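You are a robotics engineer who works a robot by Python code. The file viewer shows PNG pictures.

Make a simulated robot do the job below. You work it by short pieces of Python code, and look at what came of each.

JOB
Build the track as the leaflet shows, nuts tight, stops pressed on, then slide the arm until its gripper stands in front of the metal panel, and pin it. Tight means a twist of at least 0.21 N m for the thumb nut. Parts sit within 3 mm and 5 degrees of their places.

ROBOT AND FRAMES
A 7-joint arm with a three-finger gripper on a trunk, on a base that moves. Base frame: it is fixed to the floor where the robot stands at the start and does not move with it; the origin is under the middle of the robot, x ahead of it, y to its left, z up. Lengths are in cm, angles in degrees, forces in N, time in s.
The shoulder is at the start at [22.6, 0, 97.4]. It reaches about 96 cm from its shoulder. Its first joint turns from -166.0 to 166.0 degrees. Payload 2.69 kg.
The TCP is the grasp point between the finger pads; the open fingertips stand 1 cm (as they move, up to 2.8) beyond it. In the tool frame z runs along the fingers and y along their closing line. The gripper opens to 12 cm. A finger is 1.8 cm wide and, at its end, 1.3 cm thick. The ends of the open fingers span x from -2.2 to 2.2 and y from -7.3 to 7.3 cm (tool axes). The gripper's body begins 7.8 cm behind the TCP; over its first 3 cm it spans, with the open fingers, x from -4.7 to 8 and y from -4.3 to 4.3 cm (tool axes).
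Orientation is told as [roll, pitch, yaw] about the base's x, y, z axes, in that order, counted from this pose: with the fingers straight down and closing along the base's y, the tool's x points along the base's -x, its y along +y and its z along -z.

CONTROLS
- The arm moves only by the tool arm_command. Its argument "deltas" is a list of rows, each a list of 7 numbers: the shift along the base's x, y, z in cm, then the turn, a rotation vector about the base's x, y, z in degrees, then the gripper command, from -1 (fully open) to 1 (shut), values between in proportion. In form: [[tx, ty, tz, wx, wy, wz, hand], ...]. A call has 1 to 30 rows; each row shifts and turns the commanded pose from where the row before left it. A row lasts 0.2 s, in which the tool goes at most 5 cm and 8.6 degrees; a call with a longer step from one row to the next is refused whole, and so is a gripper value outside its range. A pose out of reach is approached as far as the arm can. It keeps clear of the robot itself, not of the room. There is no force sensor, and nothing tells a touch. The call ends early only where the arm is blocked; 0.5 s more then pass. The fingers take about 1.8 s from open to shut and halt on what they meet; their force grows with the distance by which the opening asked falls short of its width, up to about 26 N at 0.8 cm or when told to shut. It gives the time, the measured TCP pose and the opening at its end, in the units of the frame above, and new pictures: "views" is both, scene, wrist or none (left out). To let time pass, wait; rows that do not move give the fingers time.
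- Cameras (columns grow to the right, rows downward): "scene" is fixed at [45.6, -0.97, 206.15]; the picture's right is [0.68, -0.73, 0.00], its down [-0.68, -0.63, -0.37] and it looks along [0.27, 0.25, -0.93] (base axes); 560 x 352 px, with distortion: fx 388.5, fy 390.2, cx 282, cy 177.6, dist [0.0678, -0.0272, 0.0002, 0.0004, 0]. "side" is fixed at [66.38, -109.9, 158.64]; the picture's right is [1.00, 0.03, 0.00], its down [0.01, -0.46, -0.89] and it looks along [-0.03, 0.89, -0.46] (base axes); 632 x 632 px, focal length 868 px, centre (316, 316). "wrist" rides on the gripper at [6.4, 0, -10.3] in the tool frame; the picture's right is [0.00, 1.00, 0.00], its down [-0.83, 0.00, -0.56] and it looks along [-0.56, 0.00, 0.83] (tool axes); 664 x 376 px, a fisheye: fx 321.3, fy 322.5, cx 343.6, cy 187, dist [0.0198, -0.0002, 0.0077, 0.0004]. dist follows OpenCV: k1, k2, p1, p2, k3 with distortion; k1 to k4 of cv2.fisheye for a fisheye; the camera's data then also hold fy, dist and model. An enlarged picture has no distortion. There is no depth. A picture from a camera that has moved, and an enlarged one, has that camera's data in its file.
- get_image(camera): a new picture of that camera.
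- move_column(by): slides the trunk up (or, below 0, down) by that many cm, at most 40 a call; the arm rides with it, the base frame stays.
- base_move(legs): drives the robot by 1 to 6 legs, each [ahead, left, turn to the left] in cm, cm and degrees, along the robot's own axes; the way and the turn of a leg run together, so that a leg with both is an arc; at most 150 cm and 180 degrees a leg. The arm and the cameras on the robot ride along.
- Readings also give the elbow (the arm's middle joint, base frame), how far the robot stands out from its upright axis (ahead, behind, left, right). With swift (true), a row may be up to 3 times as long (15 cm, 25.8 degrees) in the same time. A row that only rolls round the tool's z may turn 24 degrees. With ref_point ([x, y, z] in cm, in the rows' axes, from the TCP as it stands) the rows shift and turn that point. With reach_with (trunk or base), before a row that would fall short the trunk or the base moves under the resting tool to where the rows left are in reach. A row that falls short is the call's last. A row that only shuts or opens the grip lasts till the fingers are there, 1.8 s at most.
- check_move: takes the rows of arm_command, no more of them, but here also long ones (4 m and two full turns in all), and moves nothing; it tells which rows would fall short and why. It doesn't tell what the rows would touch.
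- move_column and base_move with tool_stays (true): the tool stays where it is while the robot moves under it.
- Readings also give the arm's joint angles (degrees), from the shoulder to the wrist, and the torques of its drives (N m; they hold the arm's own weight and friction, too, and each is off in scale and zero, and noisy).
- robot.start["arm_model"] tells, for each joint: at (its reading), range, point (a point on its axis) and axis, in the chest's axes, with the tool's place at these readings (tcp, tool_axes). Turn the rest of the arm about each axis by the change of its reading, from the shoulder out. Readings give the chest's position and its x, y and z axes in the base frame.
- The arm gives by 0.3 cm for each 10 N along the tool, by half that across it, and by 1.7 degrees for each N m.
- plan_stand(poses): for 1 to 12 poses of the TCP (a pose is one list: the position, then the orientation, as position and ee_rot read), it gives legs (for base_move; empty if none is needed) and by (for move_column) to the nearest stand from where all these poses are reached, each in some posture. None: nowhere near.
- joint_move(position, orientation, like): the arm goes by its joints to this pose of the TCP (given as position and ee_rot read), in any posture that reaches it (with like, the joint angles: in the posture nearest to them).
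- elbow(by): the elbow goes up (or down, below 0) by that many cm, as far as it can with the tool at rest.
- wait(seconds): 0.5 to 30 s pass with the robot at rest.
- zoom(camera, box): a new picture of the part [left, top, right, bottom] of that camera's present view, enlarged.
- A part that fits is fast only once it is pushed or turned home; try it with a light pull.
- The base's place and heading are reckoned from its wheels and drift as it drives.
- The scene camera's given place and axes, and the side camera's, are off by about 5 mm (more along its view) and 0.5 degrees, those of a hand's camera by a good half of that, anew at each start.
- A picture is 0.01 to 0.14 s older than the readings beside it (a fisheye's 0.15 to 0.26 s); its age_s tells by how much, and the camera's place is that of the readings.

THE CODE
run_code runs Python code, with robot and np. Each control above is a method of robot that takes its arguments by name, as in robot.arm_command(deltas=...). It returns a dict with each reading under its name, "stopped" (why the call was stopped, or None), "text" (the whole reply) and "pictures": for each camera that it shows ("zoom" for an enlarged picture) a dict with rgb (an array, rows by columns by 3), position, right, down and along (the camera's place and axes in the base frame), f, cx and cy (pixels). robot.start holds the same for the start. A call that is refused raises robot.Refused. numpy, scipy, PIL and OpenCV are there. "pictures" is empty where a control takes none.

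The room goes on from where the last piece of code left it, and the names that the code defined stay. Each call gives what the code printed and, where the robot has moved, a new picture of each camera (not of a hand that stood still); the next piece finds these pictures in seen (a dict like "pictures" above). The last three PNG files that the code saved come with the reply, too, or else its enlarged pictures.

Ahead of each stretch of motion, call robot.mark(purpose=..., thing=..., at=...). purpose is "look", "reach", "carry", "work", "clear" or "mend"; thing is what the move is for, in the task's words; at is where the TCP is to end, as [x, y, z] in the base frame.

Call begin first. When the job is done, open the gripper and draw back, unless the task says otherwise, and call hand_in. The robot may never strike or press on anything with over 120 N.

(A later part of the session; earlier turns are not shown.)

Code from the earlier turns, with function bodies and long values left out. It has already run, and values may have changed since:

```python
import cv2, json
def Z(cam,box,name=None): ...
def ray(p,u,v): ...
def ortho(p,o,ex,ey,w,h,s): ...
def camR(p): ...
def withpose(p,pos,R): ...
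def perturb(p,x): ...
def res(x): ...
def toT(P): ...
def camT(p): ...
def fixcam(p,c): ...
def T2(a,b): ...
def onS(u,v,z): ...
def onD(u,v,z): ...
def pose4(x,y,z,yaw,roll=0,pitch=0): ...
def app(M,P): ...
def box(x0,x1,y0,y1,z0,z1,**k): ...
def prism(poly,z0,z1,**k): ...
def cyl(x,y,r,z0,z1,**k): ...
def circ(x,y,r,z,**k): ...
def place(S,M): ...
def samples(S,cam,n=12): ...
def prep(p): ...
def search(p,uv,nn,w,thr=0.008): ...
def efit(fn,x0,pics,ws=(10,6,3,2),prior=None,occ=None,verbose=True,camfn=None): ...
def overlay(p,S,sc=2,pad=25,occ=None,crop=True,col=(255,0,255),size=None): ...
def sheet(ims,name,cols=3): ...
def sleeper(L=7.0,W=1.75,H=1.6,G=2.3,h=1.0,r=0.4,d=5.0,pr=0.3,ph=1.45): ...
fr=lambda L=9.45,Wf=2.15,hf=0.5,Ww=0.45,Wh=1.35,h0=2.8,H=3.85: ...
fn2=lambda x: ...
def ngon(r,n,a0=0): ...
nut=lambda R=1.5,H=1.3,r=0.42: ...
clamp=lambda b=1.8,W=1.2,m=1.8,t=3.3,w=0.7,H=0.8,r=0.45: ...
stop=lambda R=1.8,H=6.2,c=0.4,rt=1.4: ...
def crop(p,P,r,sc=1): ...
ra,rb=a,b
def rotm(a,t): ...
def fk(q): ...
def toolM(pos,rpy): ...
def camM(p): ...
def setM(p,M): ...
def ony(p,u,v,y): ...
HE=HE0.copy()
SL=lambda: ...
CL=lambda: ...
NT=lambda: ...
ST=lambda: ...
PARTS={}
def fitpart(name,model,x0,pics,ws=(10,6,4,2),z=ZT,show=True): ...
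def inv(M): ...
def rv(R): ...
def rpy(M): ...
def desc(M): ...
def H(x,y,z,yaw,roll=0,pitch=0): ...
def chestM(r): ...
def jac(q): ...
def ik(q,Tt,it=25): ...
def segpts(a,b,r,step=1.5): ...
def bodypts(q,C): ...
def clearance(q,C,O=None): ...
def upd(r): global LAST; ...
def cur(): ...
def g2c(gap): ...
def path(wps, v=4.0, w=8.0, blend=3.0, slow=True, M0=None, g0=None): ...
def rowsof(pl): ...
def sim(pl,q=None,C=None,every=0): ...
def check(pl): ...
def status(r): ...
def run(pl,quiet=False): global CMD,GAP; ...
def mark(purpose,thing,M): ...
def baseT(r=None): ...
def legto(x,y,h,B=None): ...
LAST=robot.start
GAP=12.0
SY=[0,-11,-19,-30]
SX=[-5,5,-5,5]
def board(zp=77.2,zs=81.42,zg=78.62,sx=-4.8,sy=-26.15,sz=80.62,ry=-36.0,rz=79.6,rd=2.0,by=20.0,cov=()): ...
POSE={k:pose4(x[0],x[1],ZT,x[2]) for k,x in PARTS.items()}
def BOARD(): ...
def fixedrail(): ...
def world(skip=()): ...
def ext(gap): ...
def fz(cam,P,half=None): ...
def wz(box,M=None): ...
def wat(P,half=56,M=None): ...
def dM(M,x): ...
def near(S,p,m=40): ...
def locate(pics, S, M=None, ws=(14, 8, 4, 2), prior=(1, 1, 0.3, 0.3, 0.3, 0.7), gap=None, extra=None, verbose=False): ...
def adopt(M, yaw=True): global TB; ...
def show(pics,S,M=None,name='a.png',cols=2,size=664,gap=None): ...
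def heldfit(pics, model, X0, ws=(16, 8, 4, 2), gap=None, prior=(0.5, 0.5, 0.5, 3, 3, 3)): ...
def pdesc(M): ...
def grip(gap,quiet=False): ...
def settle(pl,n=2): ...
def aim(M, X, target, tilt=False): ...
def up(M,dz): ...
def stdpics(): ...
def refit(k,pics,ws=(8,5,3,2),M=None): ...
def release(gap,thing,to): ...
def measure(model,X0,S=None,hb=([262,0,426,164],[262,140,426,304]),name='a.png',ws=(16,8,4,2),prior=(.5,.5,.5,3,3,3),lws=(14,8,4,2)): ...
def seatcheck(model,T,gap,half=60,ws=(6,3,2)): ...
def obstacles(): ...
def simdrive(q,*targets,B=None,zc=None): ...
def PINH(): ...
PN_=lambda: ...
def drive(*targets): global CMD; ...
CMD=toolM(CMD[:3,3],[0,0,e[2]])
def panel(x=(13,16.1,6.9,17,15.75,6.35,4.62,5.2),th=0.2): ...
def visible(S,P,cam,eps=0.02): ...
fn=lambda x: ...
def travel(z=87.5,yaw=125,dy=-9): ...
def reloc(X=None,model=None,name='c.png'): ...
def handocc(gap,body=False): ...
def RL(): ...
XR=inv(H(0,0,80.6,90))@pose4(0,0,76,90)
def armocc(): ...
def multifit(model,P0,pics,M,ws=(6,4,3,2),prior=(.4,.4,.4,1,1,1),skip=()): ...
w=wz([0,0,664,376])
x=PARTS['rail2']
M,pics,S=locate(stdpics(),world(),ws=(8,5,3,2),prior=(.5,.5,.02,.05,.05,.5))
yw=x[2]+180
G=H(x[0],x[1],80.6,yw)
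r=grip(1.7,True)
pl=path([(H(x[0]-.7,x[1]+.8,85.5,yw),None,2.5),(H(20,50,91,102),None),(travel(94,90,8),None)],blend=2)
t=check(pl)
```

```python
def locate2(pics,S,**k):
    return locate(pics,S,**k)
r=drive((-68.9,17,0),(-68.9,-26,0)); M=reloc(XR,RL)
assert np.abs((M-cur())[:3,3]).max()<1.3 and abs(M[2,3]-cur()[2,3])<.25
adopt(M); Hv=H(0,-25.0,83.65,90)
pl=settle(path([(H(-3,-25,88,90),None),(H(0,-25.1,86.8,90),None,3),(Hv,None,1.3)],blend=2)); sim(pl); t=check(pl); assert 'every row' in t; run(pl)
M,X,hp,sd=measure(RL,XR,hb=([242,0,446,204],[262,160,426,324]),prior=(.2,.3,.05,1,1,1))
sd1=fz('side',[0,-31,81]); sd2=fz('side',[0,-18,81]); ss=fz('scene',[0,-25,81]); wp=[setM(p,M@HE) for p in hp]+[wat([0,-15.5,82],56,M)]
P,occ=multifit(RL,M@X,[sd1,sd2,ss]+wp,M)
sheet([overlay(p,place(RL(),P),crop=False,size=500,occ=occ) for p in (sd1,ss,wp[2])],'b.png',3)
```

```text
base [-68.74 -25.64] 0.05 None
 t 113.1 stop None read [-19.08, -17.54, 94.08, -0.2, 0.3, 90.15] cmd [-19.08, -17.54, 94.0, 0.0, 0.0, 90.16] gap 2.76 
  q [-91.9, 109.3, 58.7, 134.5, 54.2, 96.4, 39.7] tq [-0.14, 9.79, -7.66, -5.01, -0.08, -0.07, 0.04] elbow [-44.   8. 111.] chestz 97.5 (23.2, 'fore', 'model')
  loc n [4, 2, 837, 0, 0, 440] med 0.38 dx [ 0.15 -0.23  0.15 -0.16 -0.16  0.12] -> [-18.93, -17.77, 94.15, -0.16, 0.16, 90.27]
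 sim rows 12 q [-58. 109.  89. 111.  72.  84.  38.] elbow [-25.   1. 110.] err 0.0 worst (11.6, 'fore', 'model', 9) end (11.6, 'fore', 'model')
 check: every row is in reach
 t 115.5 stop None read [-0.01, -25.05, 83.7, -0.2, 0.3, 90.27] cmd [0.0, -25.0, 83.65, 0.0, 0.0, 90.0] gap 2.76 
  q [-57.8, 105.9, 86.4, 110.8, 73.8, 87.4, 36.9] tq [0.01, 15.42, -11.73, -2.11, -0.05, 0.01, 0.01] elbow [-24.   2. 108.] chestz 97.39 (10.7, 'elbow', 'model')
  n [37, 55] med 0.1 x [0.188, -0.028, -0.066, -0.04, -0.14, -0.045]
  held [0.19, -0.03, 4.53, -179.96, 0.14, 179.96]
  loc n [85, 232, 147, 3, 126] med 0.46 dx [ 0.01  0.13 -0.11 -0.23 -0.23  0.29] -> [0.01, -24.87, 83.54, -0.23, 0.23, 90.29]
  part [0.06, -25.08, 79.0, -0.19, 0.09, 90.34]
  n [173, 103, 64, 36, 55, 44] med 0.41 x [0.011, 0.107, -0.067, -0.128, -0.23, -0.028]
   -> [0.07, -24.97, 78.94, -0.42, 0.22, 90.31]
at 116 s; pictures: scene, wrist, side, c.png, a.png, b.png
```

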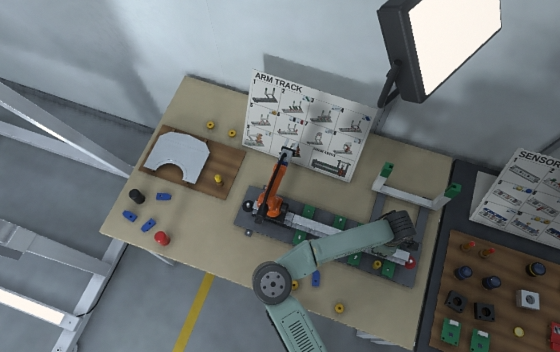

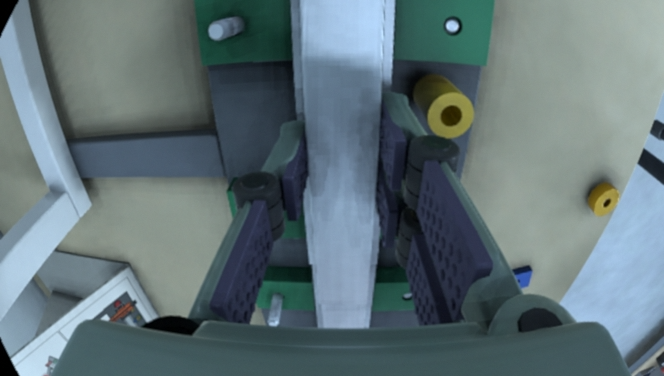

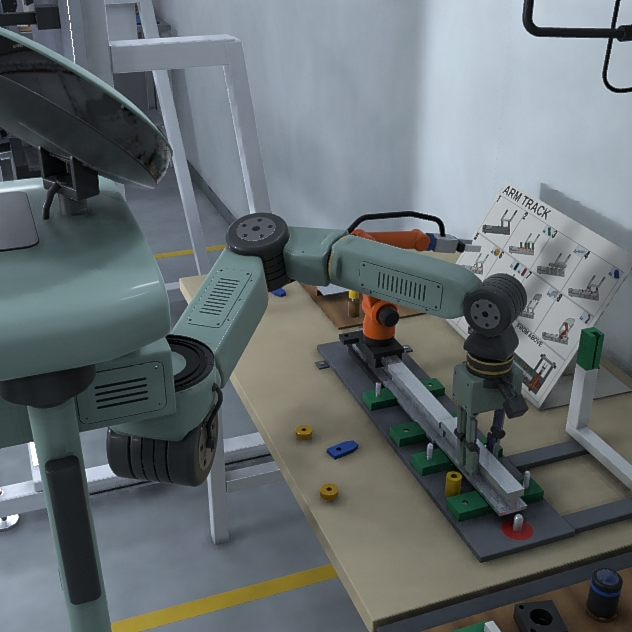

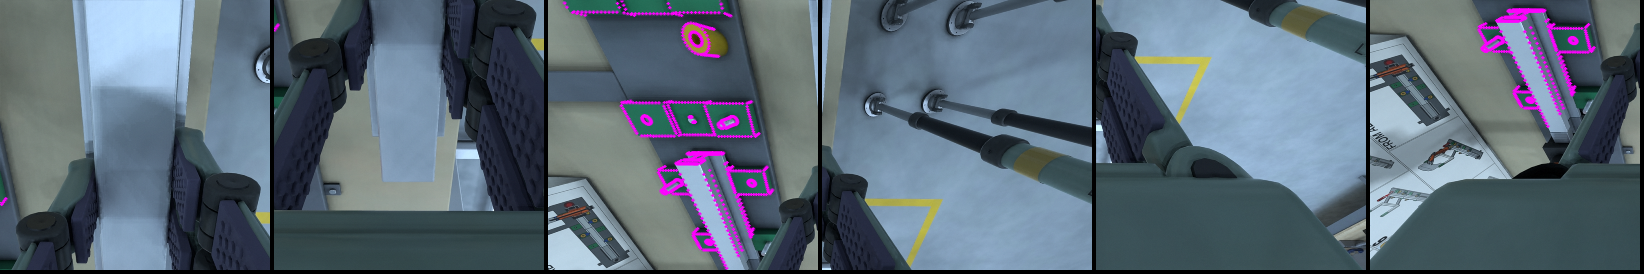

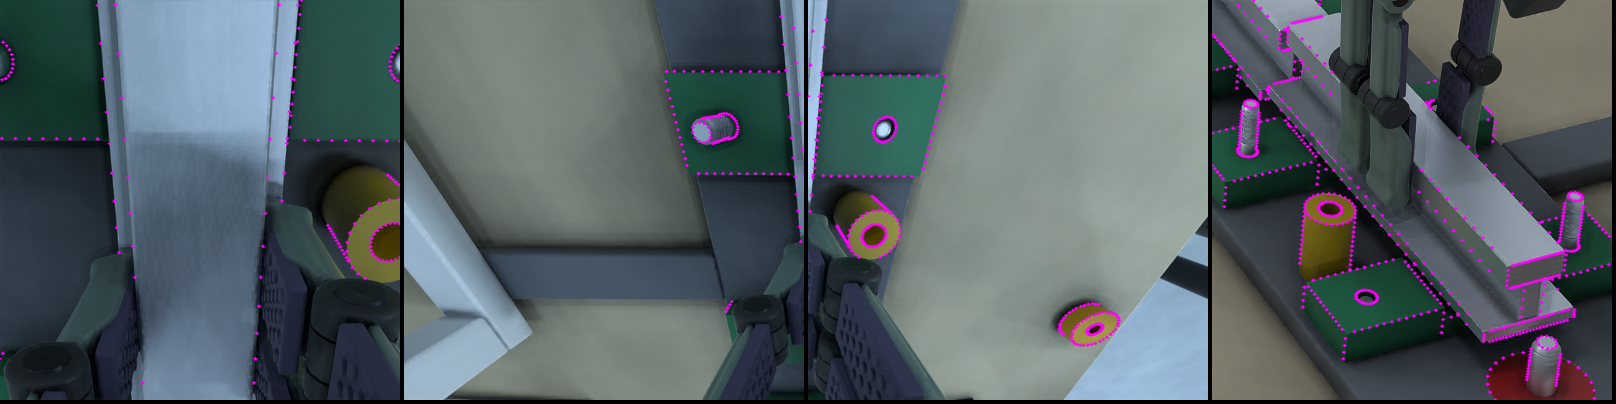

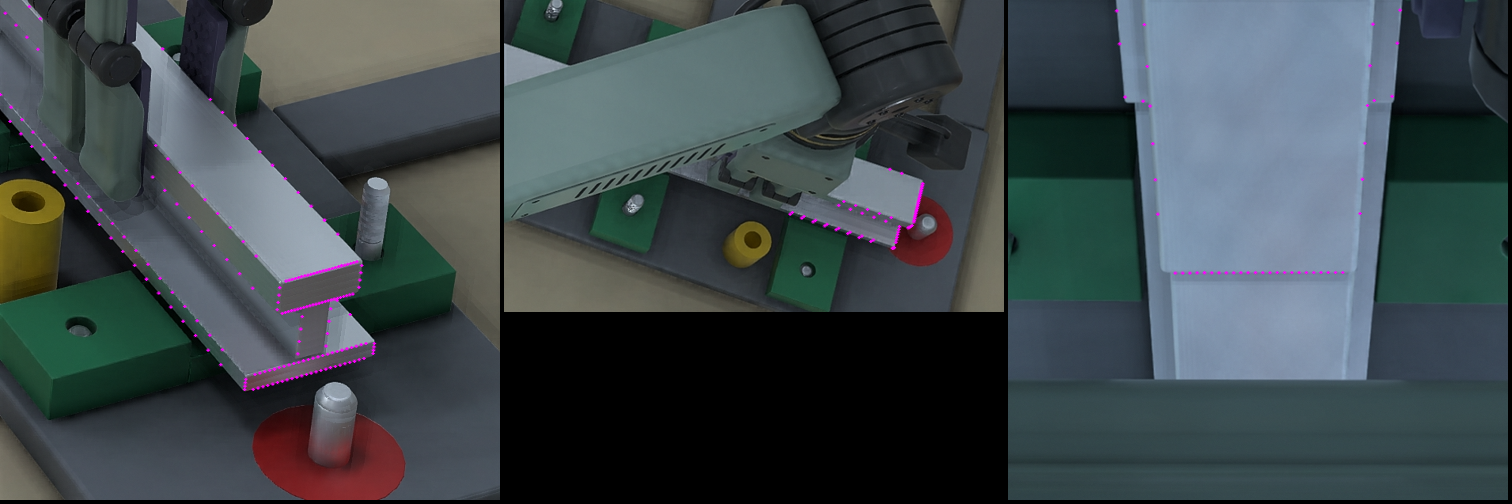

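```python
for k in 'BC':
    P0=POSE[k]; oc=place(handocc(2.76),M)+armocc()+[dict(s,occ=1) for s in place(RL(),P)]
    x=efit(lambda x: place(SL(),dM(P0,np.r_[x[0],x[1],0,0,0,x[2]])),np.zeros(3),[sd1,sd2,ss],ws=(3,2),occ=oc,prior=[.1,.1,1]); POSE[k]=dM(P0,np.r_[x[0],x[1],0,0,0,x[2]])
adopt(M,yaw=False); X=inv(M)@P
T=pose4((POSE['B'][0,3]+POSE['C'][0,3])/2,-24.53,78.2,90); G=aim(M,X,up(T,-.03)); print(desc(G))
run(settle(path([(up(G,.8),None,.2),(up(G,.79),None,.02),(G,None,.25)],blend=1),2))
sd1=fz('side',[0,-31,80]); sd2=fz('side',[0,-18,80]); ss=fz('scene',[0,-25,81])
P,occ=multifit(RL,T,[sd1,sd2,ss],cur(),ws=(10,6,3,2))
sheet([overlay(p,place(RL(),T),crop=False,size=500,occ=occ) for p in (sd1,ss,wat([0,-15.5,82]))],'a.png',3)
```

```text
n [26, 108, 0] med 0.31 x [-0.039, 0.061, 0.092]
  n [140, 0, 81] med 0.35 x [0.032, 0.007, 0.203]
[-0.06, -24.43, 82.77, 0.0, 0.0, 89.69]
 t 117.4 stop None read [0.03, -24.5, 82.79, 0.0, 0.2, 89.77] cmd [-0.06, -24.43, 82.77, 0.0, 0.0, 89.69] gap 2.76 
  q [-58.3, 105.3, 87.1, 111.1, 74.6, 87.0, 37.7] tq [0.08, 14.44, -10.8, -1.93, -0.09, -0.1, 0.06] elbow [-25.   2. 107.] chestz 97.39 (10.2, 'fore', 'model')
  n [172, 97, 60] med 0.41 x [0.033, 0.043, 0.008, -0.078, -0.553, -0.277]
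   -> [0.03, -24.49, 78.21, -0.55, 0.08, 89.72]
at 117 s; pictures: scene, wrist, side, a.png
```

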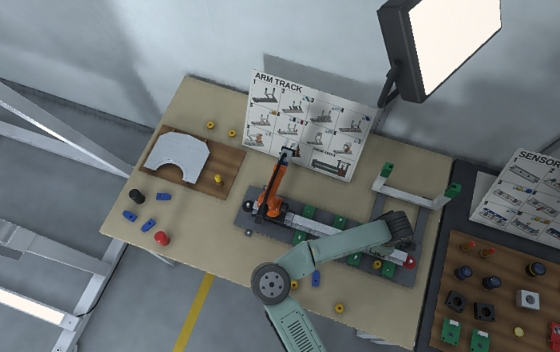

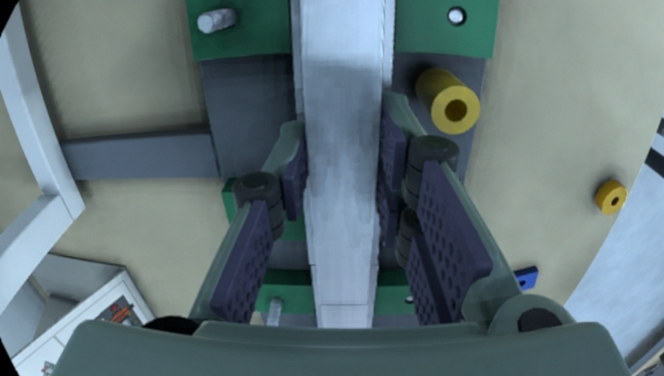

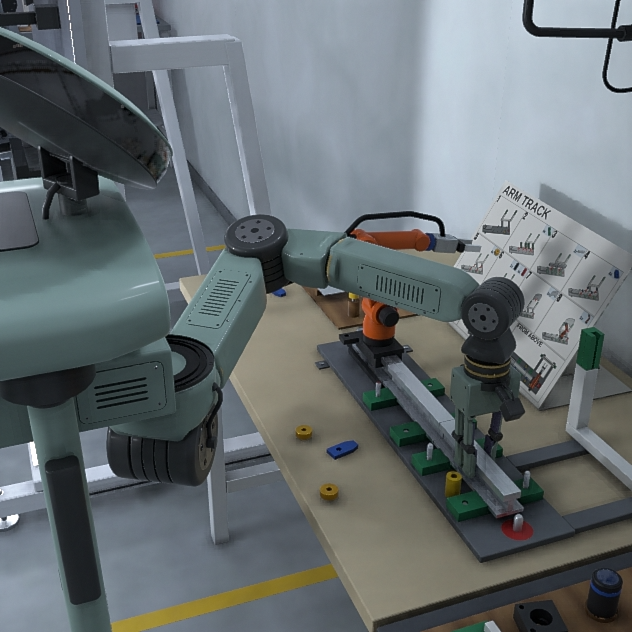

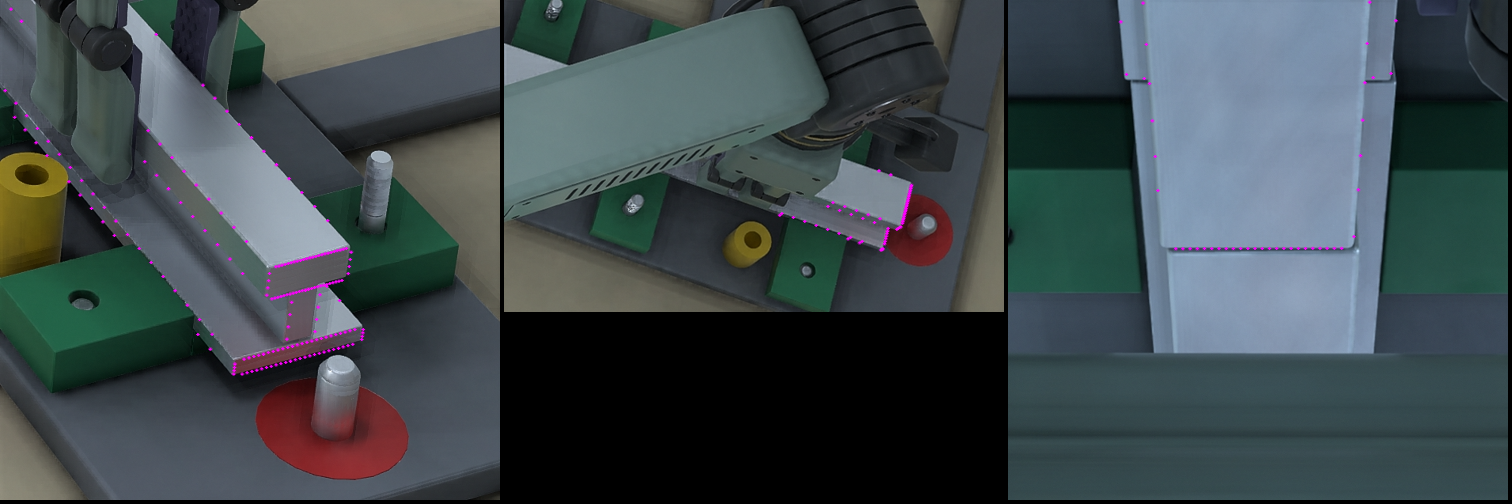

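```python
N=cur().copy(); N=dM(N,np.array([-.05,0,0,0,0,.3])); run([(N,GAP)],True)
release(3.9,'rail',up(N,4)); POSE['rail2']=pose4(-.01,-24.5,78.2,90)
x=PARTS['c1']; c=cur()
def cgrasp(x,rel,z,x0=0.2): a=np.radians(x[2]); return H(x[0]+x0*np.cos(a),x[1]+x0*np.sin(a),z,x[2]+rel)
mark('reach','clamp',cgrasp(x,180,78.9))
pl=settle(path([(up(c,3.6),3.9,2.5),(H(-11,-14,85.5,160),3.6),(cgrasp(x,180,83),3.6),(cgrasp(x,180,80.8),3.6,1.5)],blend=2)); sim(pl); t=check(pl); assert 'every row' in t; run(pl)
def pregrasp(k,ws=(12,6,3,2),prior=(.7,.7,.1,.2,.2,.6)):
    M,pics,S=locate(stdpics(),world(skip=[k]),ws=ws,prior=prior); pk=[wat(POSE[k][:3,3]+[0,0,1],70,M)]; x=refit(k,pk,M=M,ws=(14,8,4,2))
    show(pk+pics[2:5],world(),M,size=400,cols=4); return M,x
M,x=pregrasp('c1')
```

```text
sim rows 19 q [-98. 116.  89. 134.  70.  73. -46.] elbow [-47.   7. 114.] err 0.01 worst (10.6, 'fore', 'model', 0) end (13.5, 'hand', 'model')
 check: every row is in reach
 t 122.7 stop None read [-15.79, -9.3, 80.83, -0.2, 0.4, -166.63] cmd [-15.73, -9.31, 80.8, 0.0, 0.0, -166.67] gap 3.62 
  q [-97.4, 106.3, 85.0, 134.2, 75.2, 82.0, -49.7] tq [-0.18, 10.95, -8.03, -1.26, 0.11, -0.12, -0.04] elbow [-47.   9. 108.] chestz 97.71 (13.7, 'hand', 'model')
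  loc n [16, 13, 63, 62, 0, 62] med 0.53 dx [-0.06 -0.03  0.01 -0.02 -0.02  0.24] -> [-15.8, -9.34, 80.81, 0.02, 0.01, -166.43]
c1  n [84] med 0.78 x [-15.953, -9.396, 12.905]
    moved [-0.02 -0.04 -0.42]
at 123 s; pictures: scene, wrist, side, a.png
```

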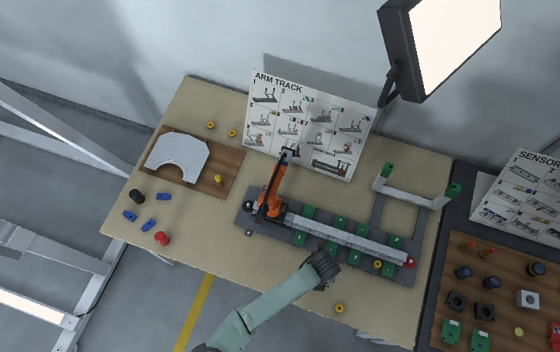

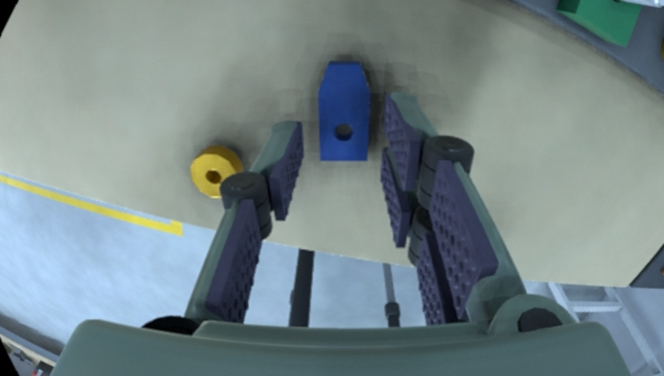

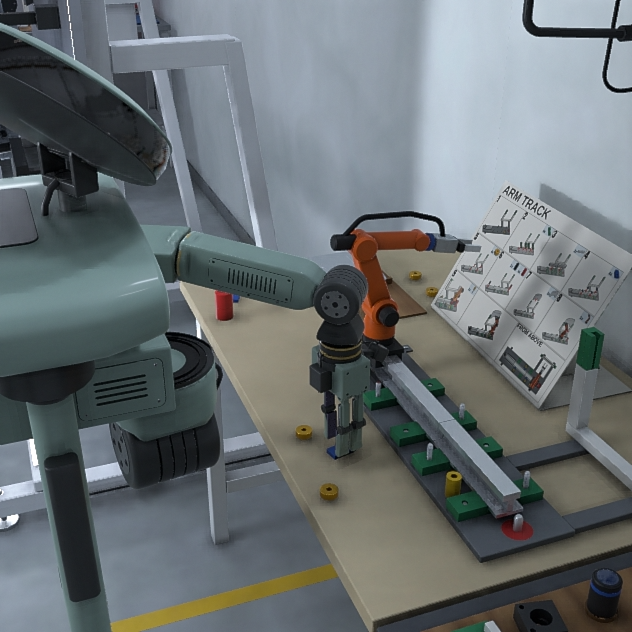

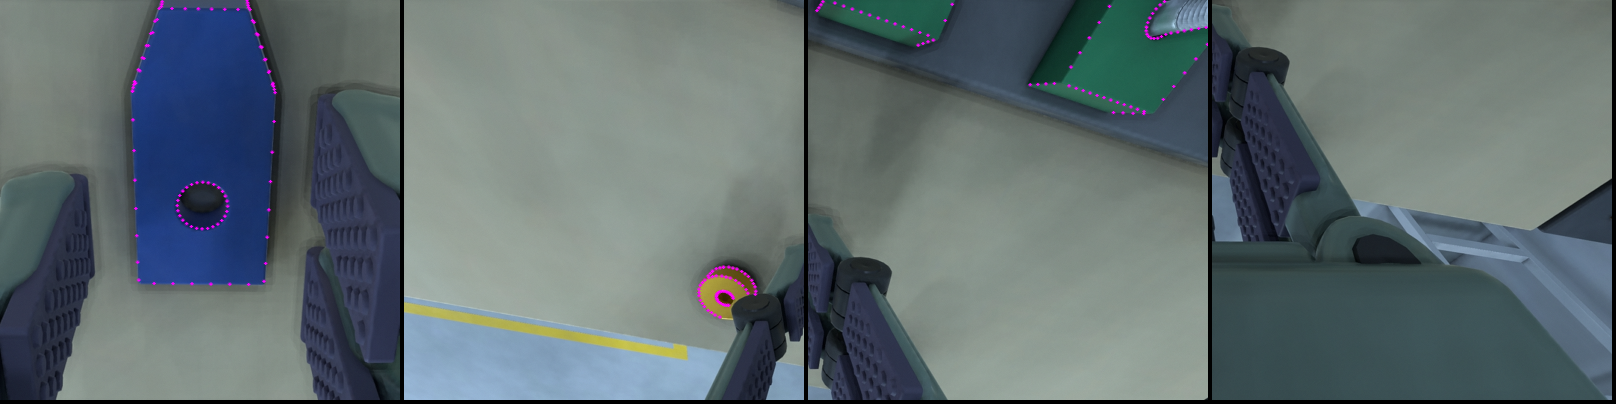

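```python
def pickclamp(k,M,x,rel):
    adopt(M,yaw=False); G=cgrasp(x,rel,78.89); mark('reach','clamp',G); run(path([(G,3.6,1.0)],blend=1),True)
    r=grip(1.3,True); print(' gap',r['finger_gap']); assert 2.05<r['finger_gap']<2.6
    X=inv(G)@POSE[k]; del POSE[k]; return X
def clampT(i): return pose4(SX[i],SY[i],78.8,0 if SX[i]<0 else 180)
XC=pickclamp('c1',M,x,180); Hv=up(clampT(0)@inv(XC),3.35); mark('carry','clamp',up(Hv,-3.35)); c=cur()
pl=settle(path([(up(c,4.5),None,2.5),(H(-7,-1.5,86.2,182),None),(up(Hv,.6),None,2),(Hv,None,1.2)],blend=2)); sim(pl); t=check(pl); assert 'every row' in t; run(pl)
CB=([280,70,410,200],)
M,X,hp,sd=measure(CL,XC,hb=CB,prior=(.4,.3,.08,1,1,2),ws=(20,10,5,3))
```

```text
gap 2.4
 sim rows 10 q [-86. 105.  86. 105.  74.  90. -19.] elbow [-40.   9. 108.] err 0.0 worst (3.6, 'hand', 'model', 7) end (3.6, 'hand', 'model')
 check: every row is in reach
 t 126.8 stop None read [-5.0, -0.07, 85.13, -0.4, 0.3, 179.87] cmd [-4.8, 0.0, 85.04, 0.0, 0.0, 180.0] gap 2.4 
  q [-86.0, 105.6, 85.4, 105.2, 74.3, 89.9, -19.4] tq [-0.12, 14.7, -10.48, -1.43, -0.1, -0.09, -0.07] elbow [-40.   8. 108.] chestz 97.35 (3.8, 'hand', 'model')
  n [91] med 0.41 x [0.005, -0.013, 0.086, -0.786, 0.852, -0.139]
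  held [-0.19, -0.01, 2.98, 179.21, 0.85, -0.14]
  loc n [60, 429, 157, 0, 32] med 0.43 dx [ 0.09  0.06  0.02  0.27 -0.22 -0.11] -> [-4.71, 0.06, 85.06, -0.27, 0.22, 179.89]
  part [-4.89, 0.09, 82.08, -0.52, -1.07, 0.03]
at 127 s; pictures: scene, wrist, side, a.png
```

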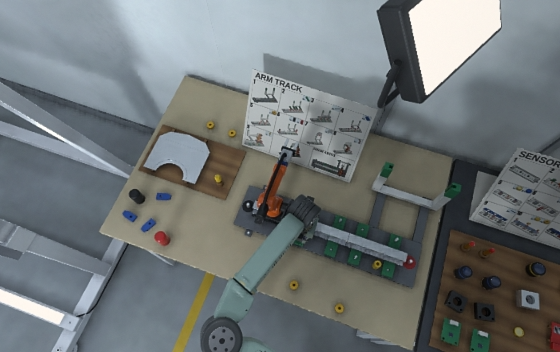

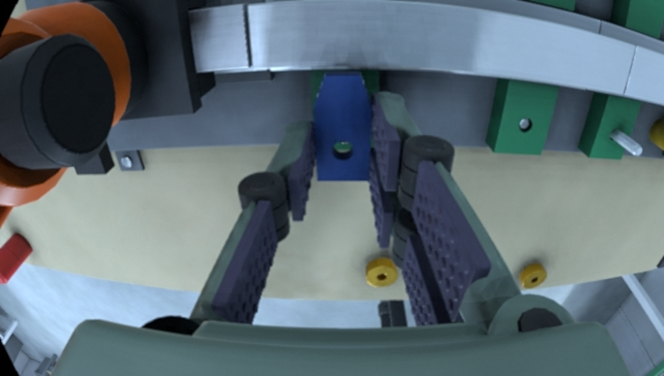

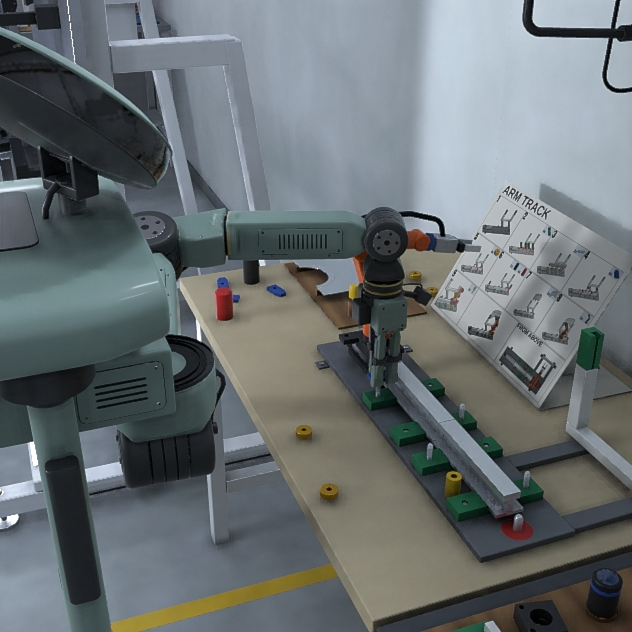

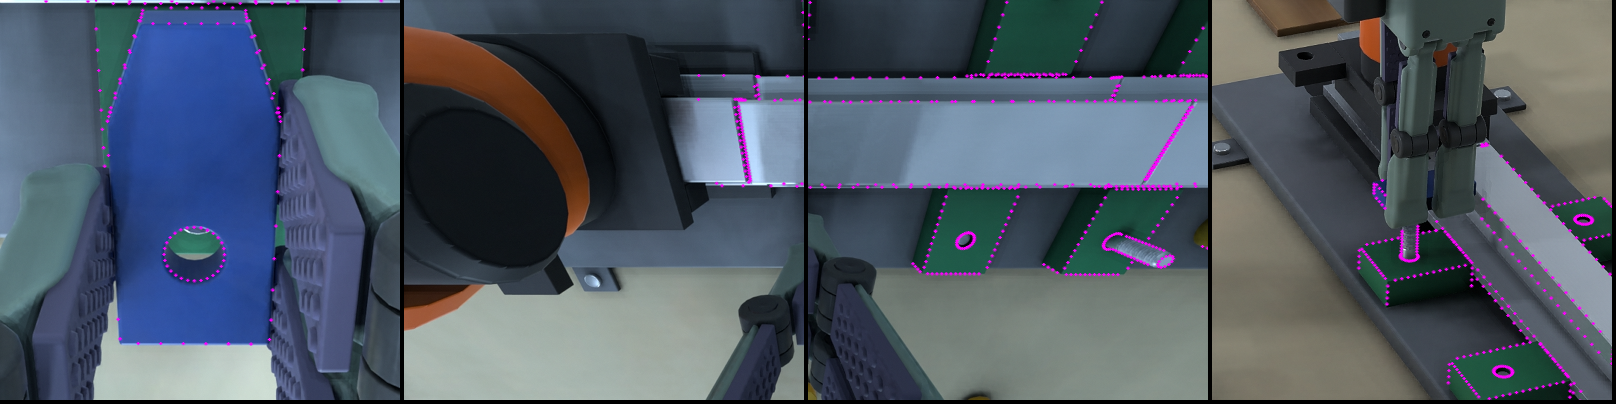

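```python
def setclamp(i,M,X,dy=0):
    adopt(M,yaw=False); T=clampT(i); T2=T.copy(); T2[1,3]+=dy; G=aim(M,X,up(T2,.03)); h=cur()[2,3]-G[2,3]; mark('carry','clamp',G)
    run(settle(path([(up(G,h-.25),None,.2),(up(G,h-1.3),None,.4),(G,None,.7)],blend=1),2))
    hp=[wz(CB[0])]; X2=heldfit(hp,CL,X,prior=(.4,.3,.3,3,3,2),ws=(20,10,5,3)); print('  held',pdesc(X2),'part',pdesc(cur()@X2))
    sheet([cv2.resize(hp[0]['rgb'],(420,420)),cv2.resize(fz('side',T[:3,3]+[0,0,1])['rgb'],(420,420))],'b.png',2)
    return G,T,abs(X2[2,3]-X[2,3])<.2
G,T,ok=setclamp(0,M,X,0.02); print(ok)
```

```text
t 128.9 stop None read [-4.86, -0.01, 81.97, -0.3, 0.6, 179.97] cmd [-4.82, -0.01, 81.81, 0.0, 0.0, 179.98] gap 2.4 
  q [-86.2, 103.4, 88.3, 106.9, 77.2, 87.2, -20.3] tq [-0.77, 14.58, -8.47, -0.69, -0.36, 0.95, 0.03] elbow [-40.   9. 106.] chestz 97.35 (2.5, 'hand', 'model')
  n [69] med 0.44 x [0.001, 0.001, 0.005, 0.09, 0.116, -0.039]
  held [-0.19, -0.01, 2.98, 179.3, 0.97, -0.18] part [-5.01, 0.0, 78.83, -0.7, -0.97, 0.16]
True
at 129 s; pictures: scene, wrist, side, b.png
```

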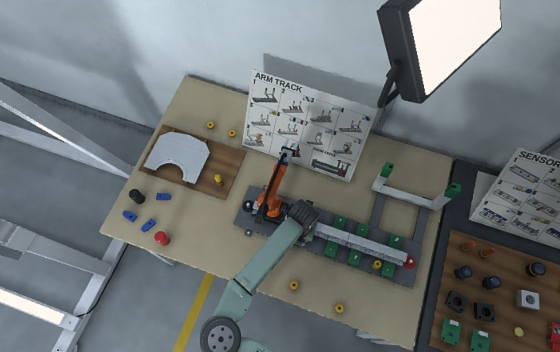

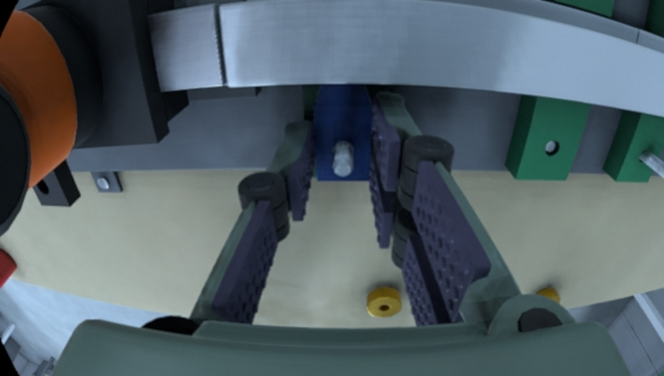

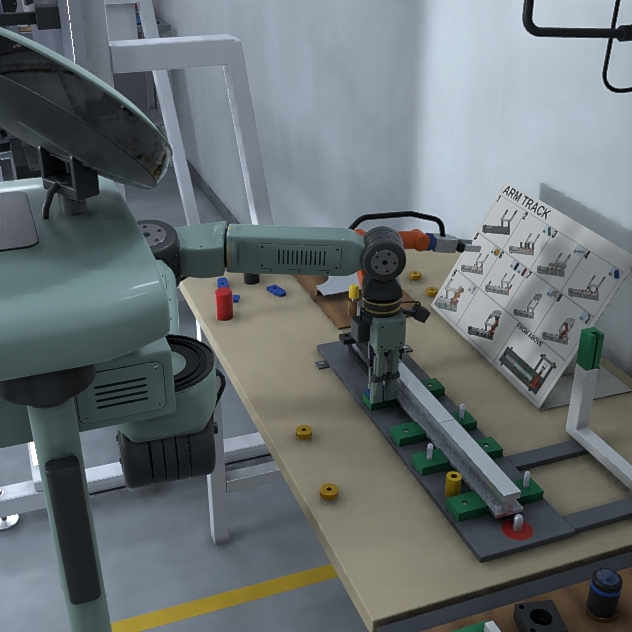

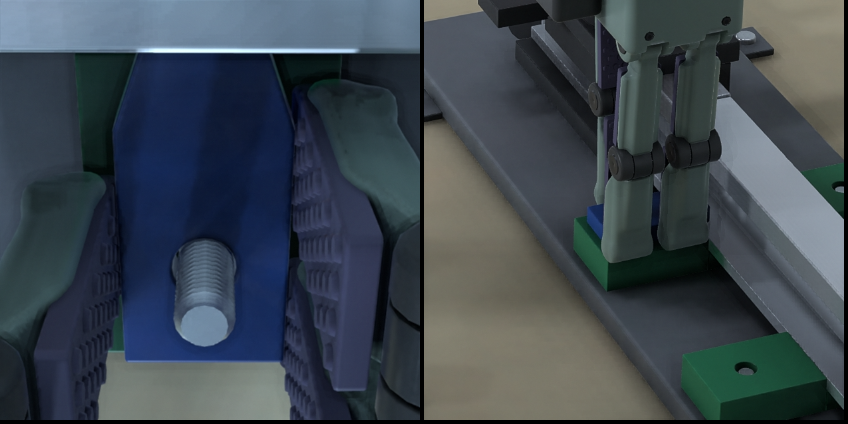

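```python
release(3.3,'clamp',up(G,4)); POSE['c1']=T
x=PARTS['c2']; c=cur(); mark('reach','clamp',cgrasp(x,180,78.9))
pl=path([(up(c,4),3.6,2.5),(H(-17.5,0,90,125),3.6)],blend=2); sim(pl); t=check(pl); assert 'every row' in t; run(pl)
C=simdrive(LAST['joint angles'],(-76.6,2,0))
pl=path([(H(-12,45,87,110),3.6),(cgrasp(x,180,83),3.6),(cgrasp(x,180,79),3.6),(cgrasp(x,180,85),3.6),(H(-20,20,86.5,120),3.6),(H(-19,0,86.5,140),3.6),(H(-8,-18,86.5,178),3.6),(H(-4.8,-19,85,180),3.6),(H(-4.8,-19,81.8,180),3.6)],M0=C@fk(LAST['joint angles'])[0]); sim(pl,None,C)
r=drive((-76.6,2,0)); M=reloc()
```

```text
sim rows 10 q [-105.  101.   70.  122.   70.  100.   35.] elbow [-52.   9. 106.] err 0.0 worst (2.5, 'hand', 'model', 0) end (8.3, 'hand', 'model')
 check: every row is in reach
 t 132.0 stop None read [-17.55, -0.11, 90.12, -0.3, 0.3, 124.97] cmd [-17.5, 0.0, 90.0, 0.0, 0.0, 125.0] gap 3.59 
  q [-106.1, 103.7, 71.5, 121.9, 68.5, 97.4, 35.7] tq [0.31, 12.4, -8.75, -2.15, -0.11, -0.03, 0.0] elbow [-52.   9. 107.] chestz 97.51 (8.4, 'hand', 'model')
 drive worst (6.3, 'hand', 'model', array([-72., -13.,   0.])) hand [-25.79, 27.46, 90.07, -0.31, 0.33, 124.77]
 sim rows 33 q [-23. 114. 102.  94.  67.  78. -66.] elbow [-22.  12. 112.] err 0.0 worst (5.5, 'fore', 'model', 32) end (5.5, 'fore', 'model')
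 base [-76.45   1.73] 0.07 None
 t 134.8 stop None read [-25.6, 27.46, 90.13, -0.3, 0.3, 124.97] cmd [-25.6, 27.46, 90.0, 0.0, 0.0, 124.97] gap 3.59 
  q [-106.1, 103.7, 71.5, 121.9, 68.5, 97.4, 35.6] tq [0.56, 12.74, -8.77, -1.88, 0.09, -0.02, -0.02] elbow [-60.  36. 107.] chestz 97.63 (14.0, 'hand', 'model')
  loc n [1, 0, 392, 0, 0, 415] med 0.46 dx [-0.11  0.01  0.06  0.04 -0.28  0.24] -> [-25.71, 27.48, 90.06, -0.25, 0.12, 125.22]
at 135 s; pictures: scene, wrist, side, c.png
```

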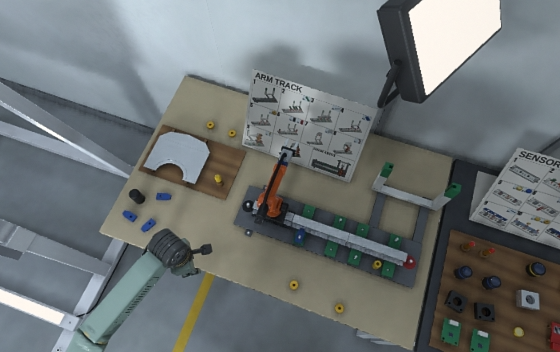

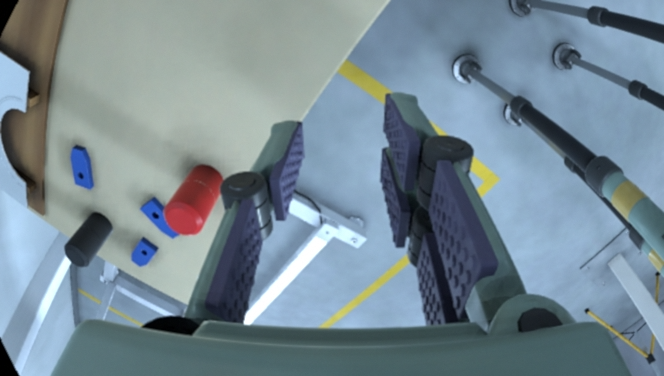

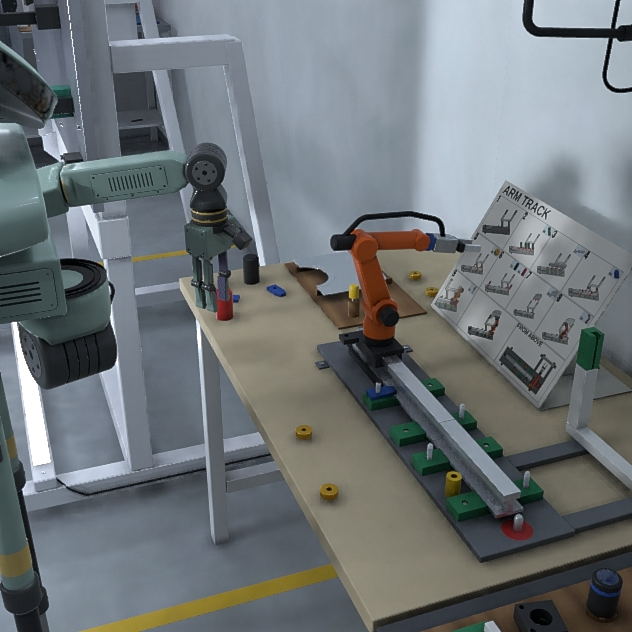

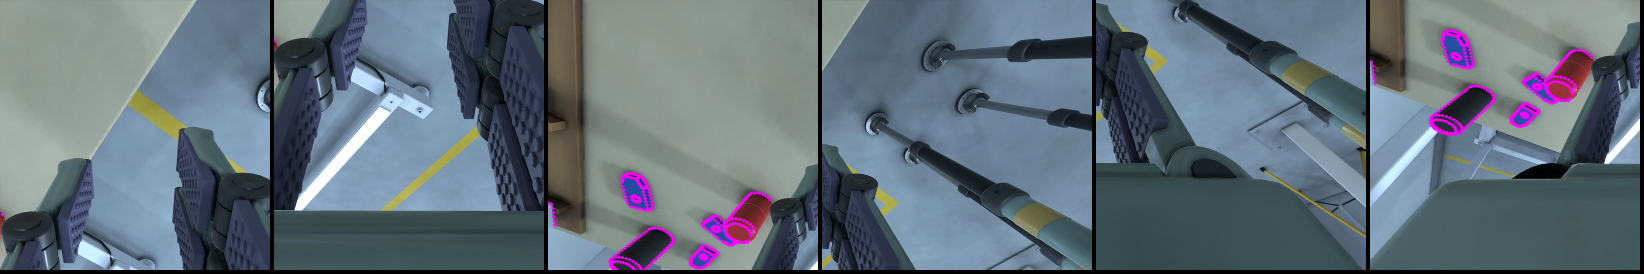

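```python
e=rpy(CMD); CMD=toolM(CMD[:3,3],[-.25,.25,e[2]]); adopt(M)
x=PARTS['c2']
pl=settle(path([(H(-10,44,87,110),3.6),(cgrasp(x,180,84),3.6),(cgrasp(x,180,80.8),3.6,1.5)],blend=2)); sim(pl); t=check(pl); assert 'every row' in t; run(pl)
M,x=pregrasp('c2')
```

```text
sim rows 13 q [-71.  95.  89.  50.  87.  94.  95.] elbow [-39.  35. 101.] err 0.0 worst (14.2, 'hand', 'model', 0) end (28.6, 'hand', 'model')
 check: every row is in reach
 t 137.5 stop None read [-6.84, 50.53, 80.86, 0.1, 0.1, 106.32] cmd [-6.7, 50.57, 80.8, 0.0, 0.0, 106.11] gap 3.59 
  q [-70.8, 95.5, 88.8, 50.3, 86.4, 94.5, 94.3] tq [-0.26, 22.52, -7.7, 0.59, 0.04, -0.05, -0.04] elbow [-39.  34. 102.] chestz 97.63 (28.5, 'hand', 'model')
  loc n [8, 49, 58, 109, 92, 34] med 0.38 dx [ 0.04  0.06 -0.05 -0.08  0.08  0.29] -> [-6.66, 50.63, 80.75, 0.09, 0.05, 106.4]
c2  n [85] med 0.37 x [-6.74, 50.765, -73.406]
    moved [0.01 0.01 0.48]
at 138 s; pictures: scene, wrist, side, a.png
```

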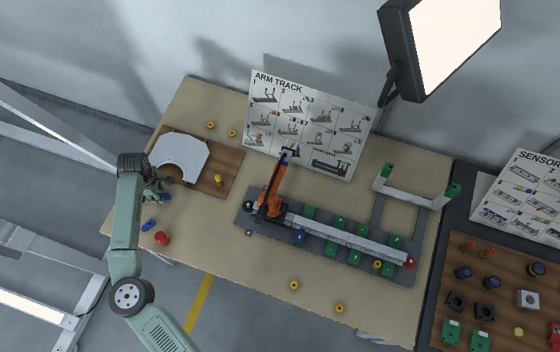

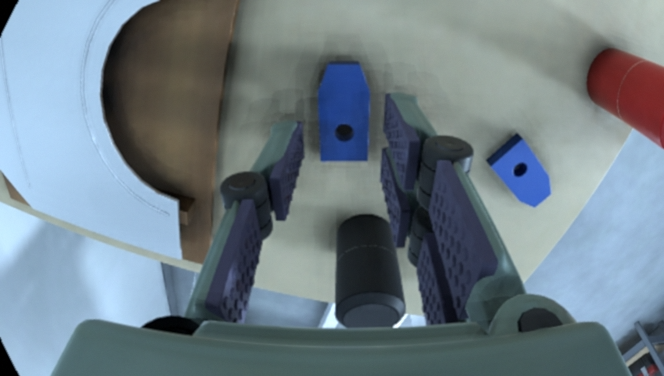

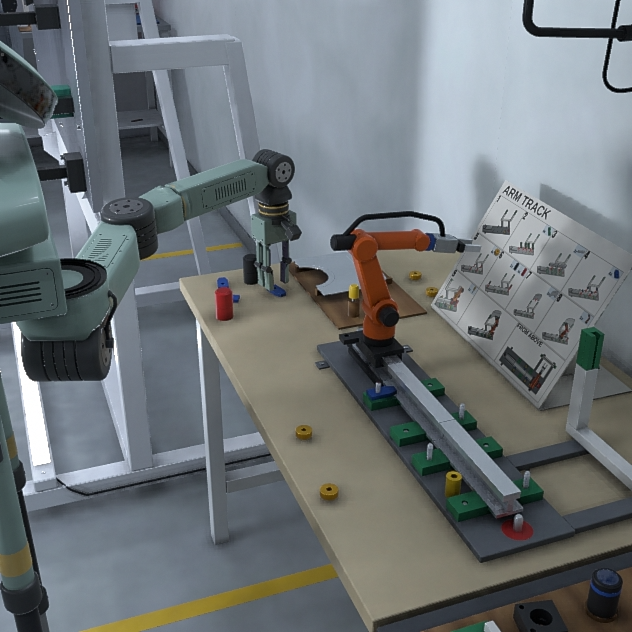

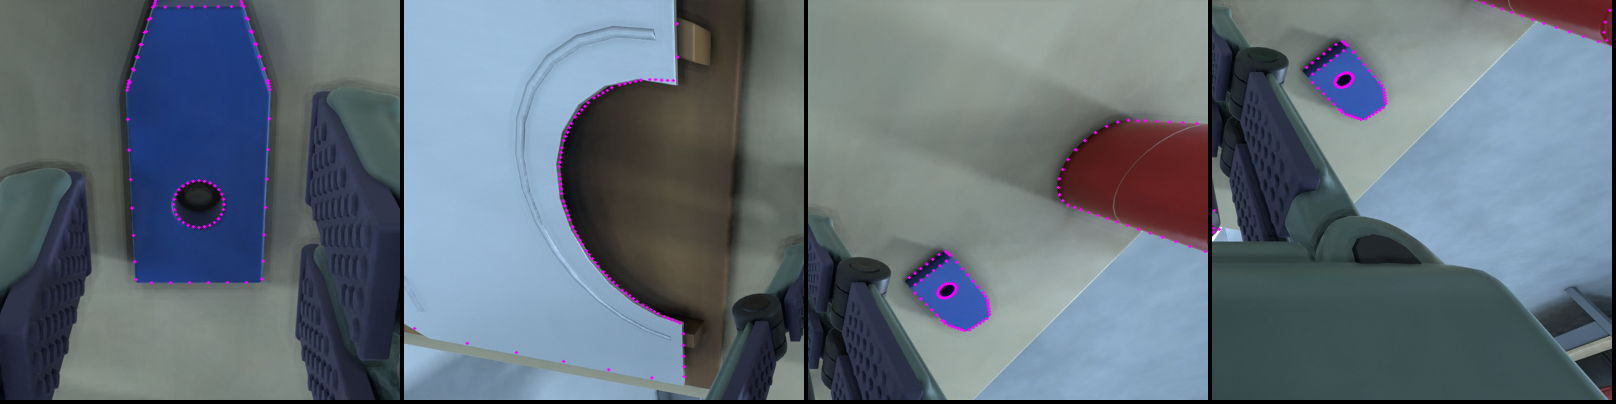

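```python
PANP=[wz([60,0,300,240],M),wz([0,60,200,260],M),wz([80,20,200,140],M),wz([90,120,210,240],M)]; PANM=M
XC=pickclamp('c2',M,x,180); Hv=up(clampT(2)@inv(XC),3.35); mark('carry','clamp',up(Hv,-3.35)); c=cur()
pl=settle(path([(H(-7.3,49,85,106),None,2.5),(H(-20,22,86.8,120),None),(H(-19,0,86.8,140),None),(H(-7.5,-18,86.3,178),None),(up(Hv,.6),None,2),(Hv,None,1.2)],blend=2)); sim(pl); t=check(pl); assert 'every row' in t; run(pl)
M,X,hp,sd=measure(CL,XC,hb=CB,prior=(.4,.3,.08,1,1,2),ws=(20,10,5,3))
```

```text
gap 2.4
 sim rows 26 q [-24. 117. 100.  94.  64.  80. -65.] elbow [-23.  12. 114.] err 0.01 worst (5.3, 'hand', 'model', 11) end (7.3, 'fore', 'model')
 check: every row is in reach
 t 144.8 stop None read [-4.84, -19.03, 85.2, 0.1, 0.1, -179.88] cmd [-4.8, -19.0, 85.04, 0.0, 0.0, 180.0] gap 2.4 
  q [-24.6, 109.0, 91.8, 93.7, 71.2, 87.2, -68.0] tq [0.7, 16.07, -9.56, -2.52, 0.07, -0.14, 0.04] elbow [-22.  13. 109.] chestz 97.51 (4.2, 'fore', 'model')
  n [89] med 0.34 x [0.044, -0.015, 0.083, -0.618, 0.533, -0.196]
  held [-0.16, -0.02, 2.97, 179.38, 0.53, -0.2]
  loc n [453, 315, 139, 214, 110] med 0.57 dx [-0.08 -0.06  0.02  0.23 -0.02  0.03] -> [-4.88, -19.06, 85.06, -0.23, 0.02, -179.97]
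  part [-5.04, -19.04, 82.09, -0.39, -0.55, 0.23]
at 145 s; pictures: scene, wrist, side, a.png
```

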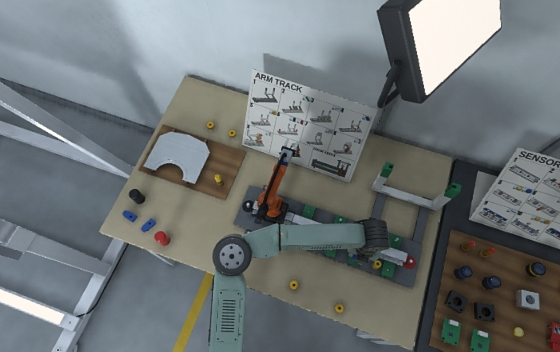

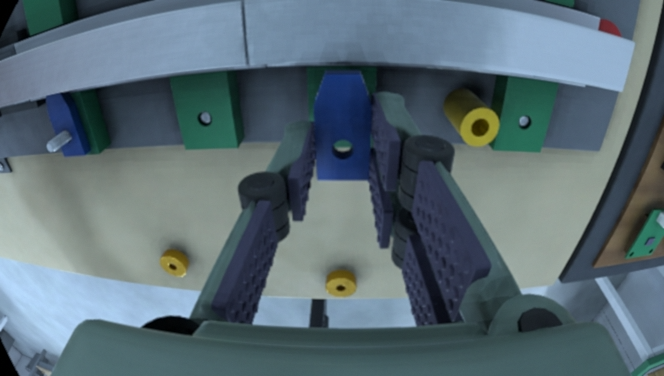

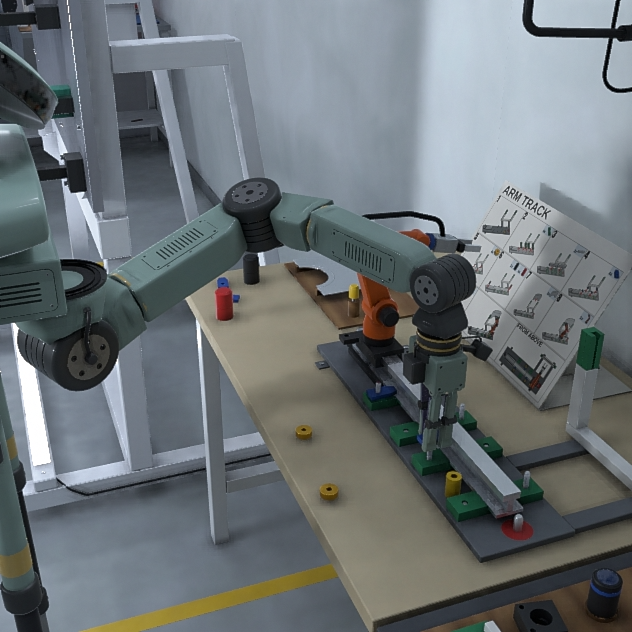

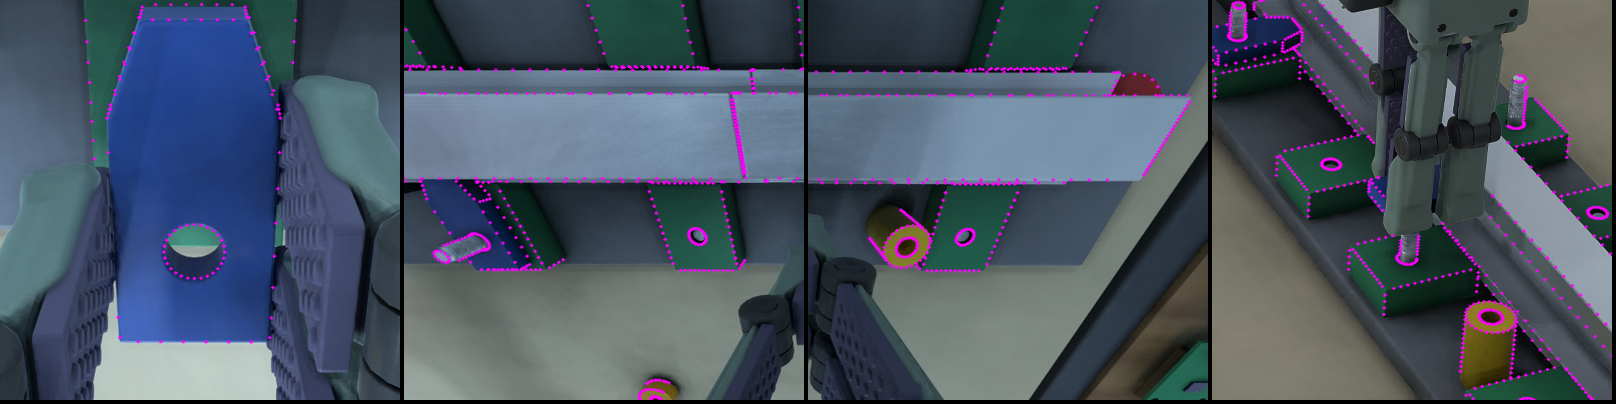

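```python
G,T,ok=setclamp(2,M,X); assert ok
release(3.3,'clamp',up(G,4)); POSE['c2']=T
x=PARTS['c4']; c=cur(); mark('reach','clamp',cgrasp(x,0,78.9))
pl=settle(path([(up(c,4),3.6,2.5),(H(-20,-2,87,140),3.6),(H(-21,22,87.5,135),3.6),(H(-17,46,87.5,152),3.6),(cgrasp(x,0,85.5),3.6,3),(cgrasp(x,0,80.8),3.6,1.8)],blend=2)); sim(pl); t=check(pl); assert 'every row' in t; run(pl)
M,x=pregrasp('c4')
```

```text
t 146.9 stop None read [-4.87, -19.06, 81.95, 0.0, 0.3, -179.98] cmd [-4.84, -19.03, 81.8, 0.0, 0.0, 179.77] gap 2.4 
  q [-24.6, 107.0, 94.2, 95.2, 73.7, 84.4, -68.9] tq [0.88, 15.55, -9.11, -0.3, -0.91, 0.38, 0.02] elbow [-21.  13. 108.] chestz 97.51 (3.1, 'fore', 'model')
  n [71] med 0.53 x [0.02, 0.002, -0.037, -0.207, -0.226, 0.036]
  held [-0.14, -0.01, 2.94, 179.17, 0.3, -0.16] part [-4.98, -19.01, 78.87, -0.83, -0.3, -0.06]
 sim rows 27 q [-90.  91.  82.  76.  91.  98.  39.] elbow [-51.  38.  99.] err 0.01 worst (3.4, 'fore', 'model', 0) end (29.5, 'hand', 'rack')
 check: every row is in reach
 t 153.1 stop None read [-17.32, 49.91, 80.75, -0.1, 0.1, 155.02] cmd [-17.06, 49.94, 80.8, 0.0, 0.0, 155.17] gap 3.57 
  q [-90.8, 95.3, 86.8, 76.9, 85.6, 94.1, 39.0] tq [-0.34, 19.16, -9.45, 0.13, 0.03, -0.07, -0.01] elbow [-51.  38. 101.] chestz 97.63 (29.8, 'hand', 'rack')
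  loc n [21, 17, 147, 73, 71, 99] med 0.62 dx [ 0.03  0.07  0.02 -0.03 -0.08 -0.1 ] -> [-17.03, 50.0, 80.82, -0.01, 0.09, 155.07]
c4  n [75] med 0.38 x [-16.867, 49.858, 155.195]
    moved [0.01 0.01 0.03]
at 153 s; pictures: scene, wrist, side, b.png, a.png
```

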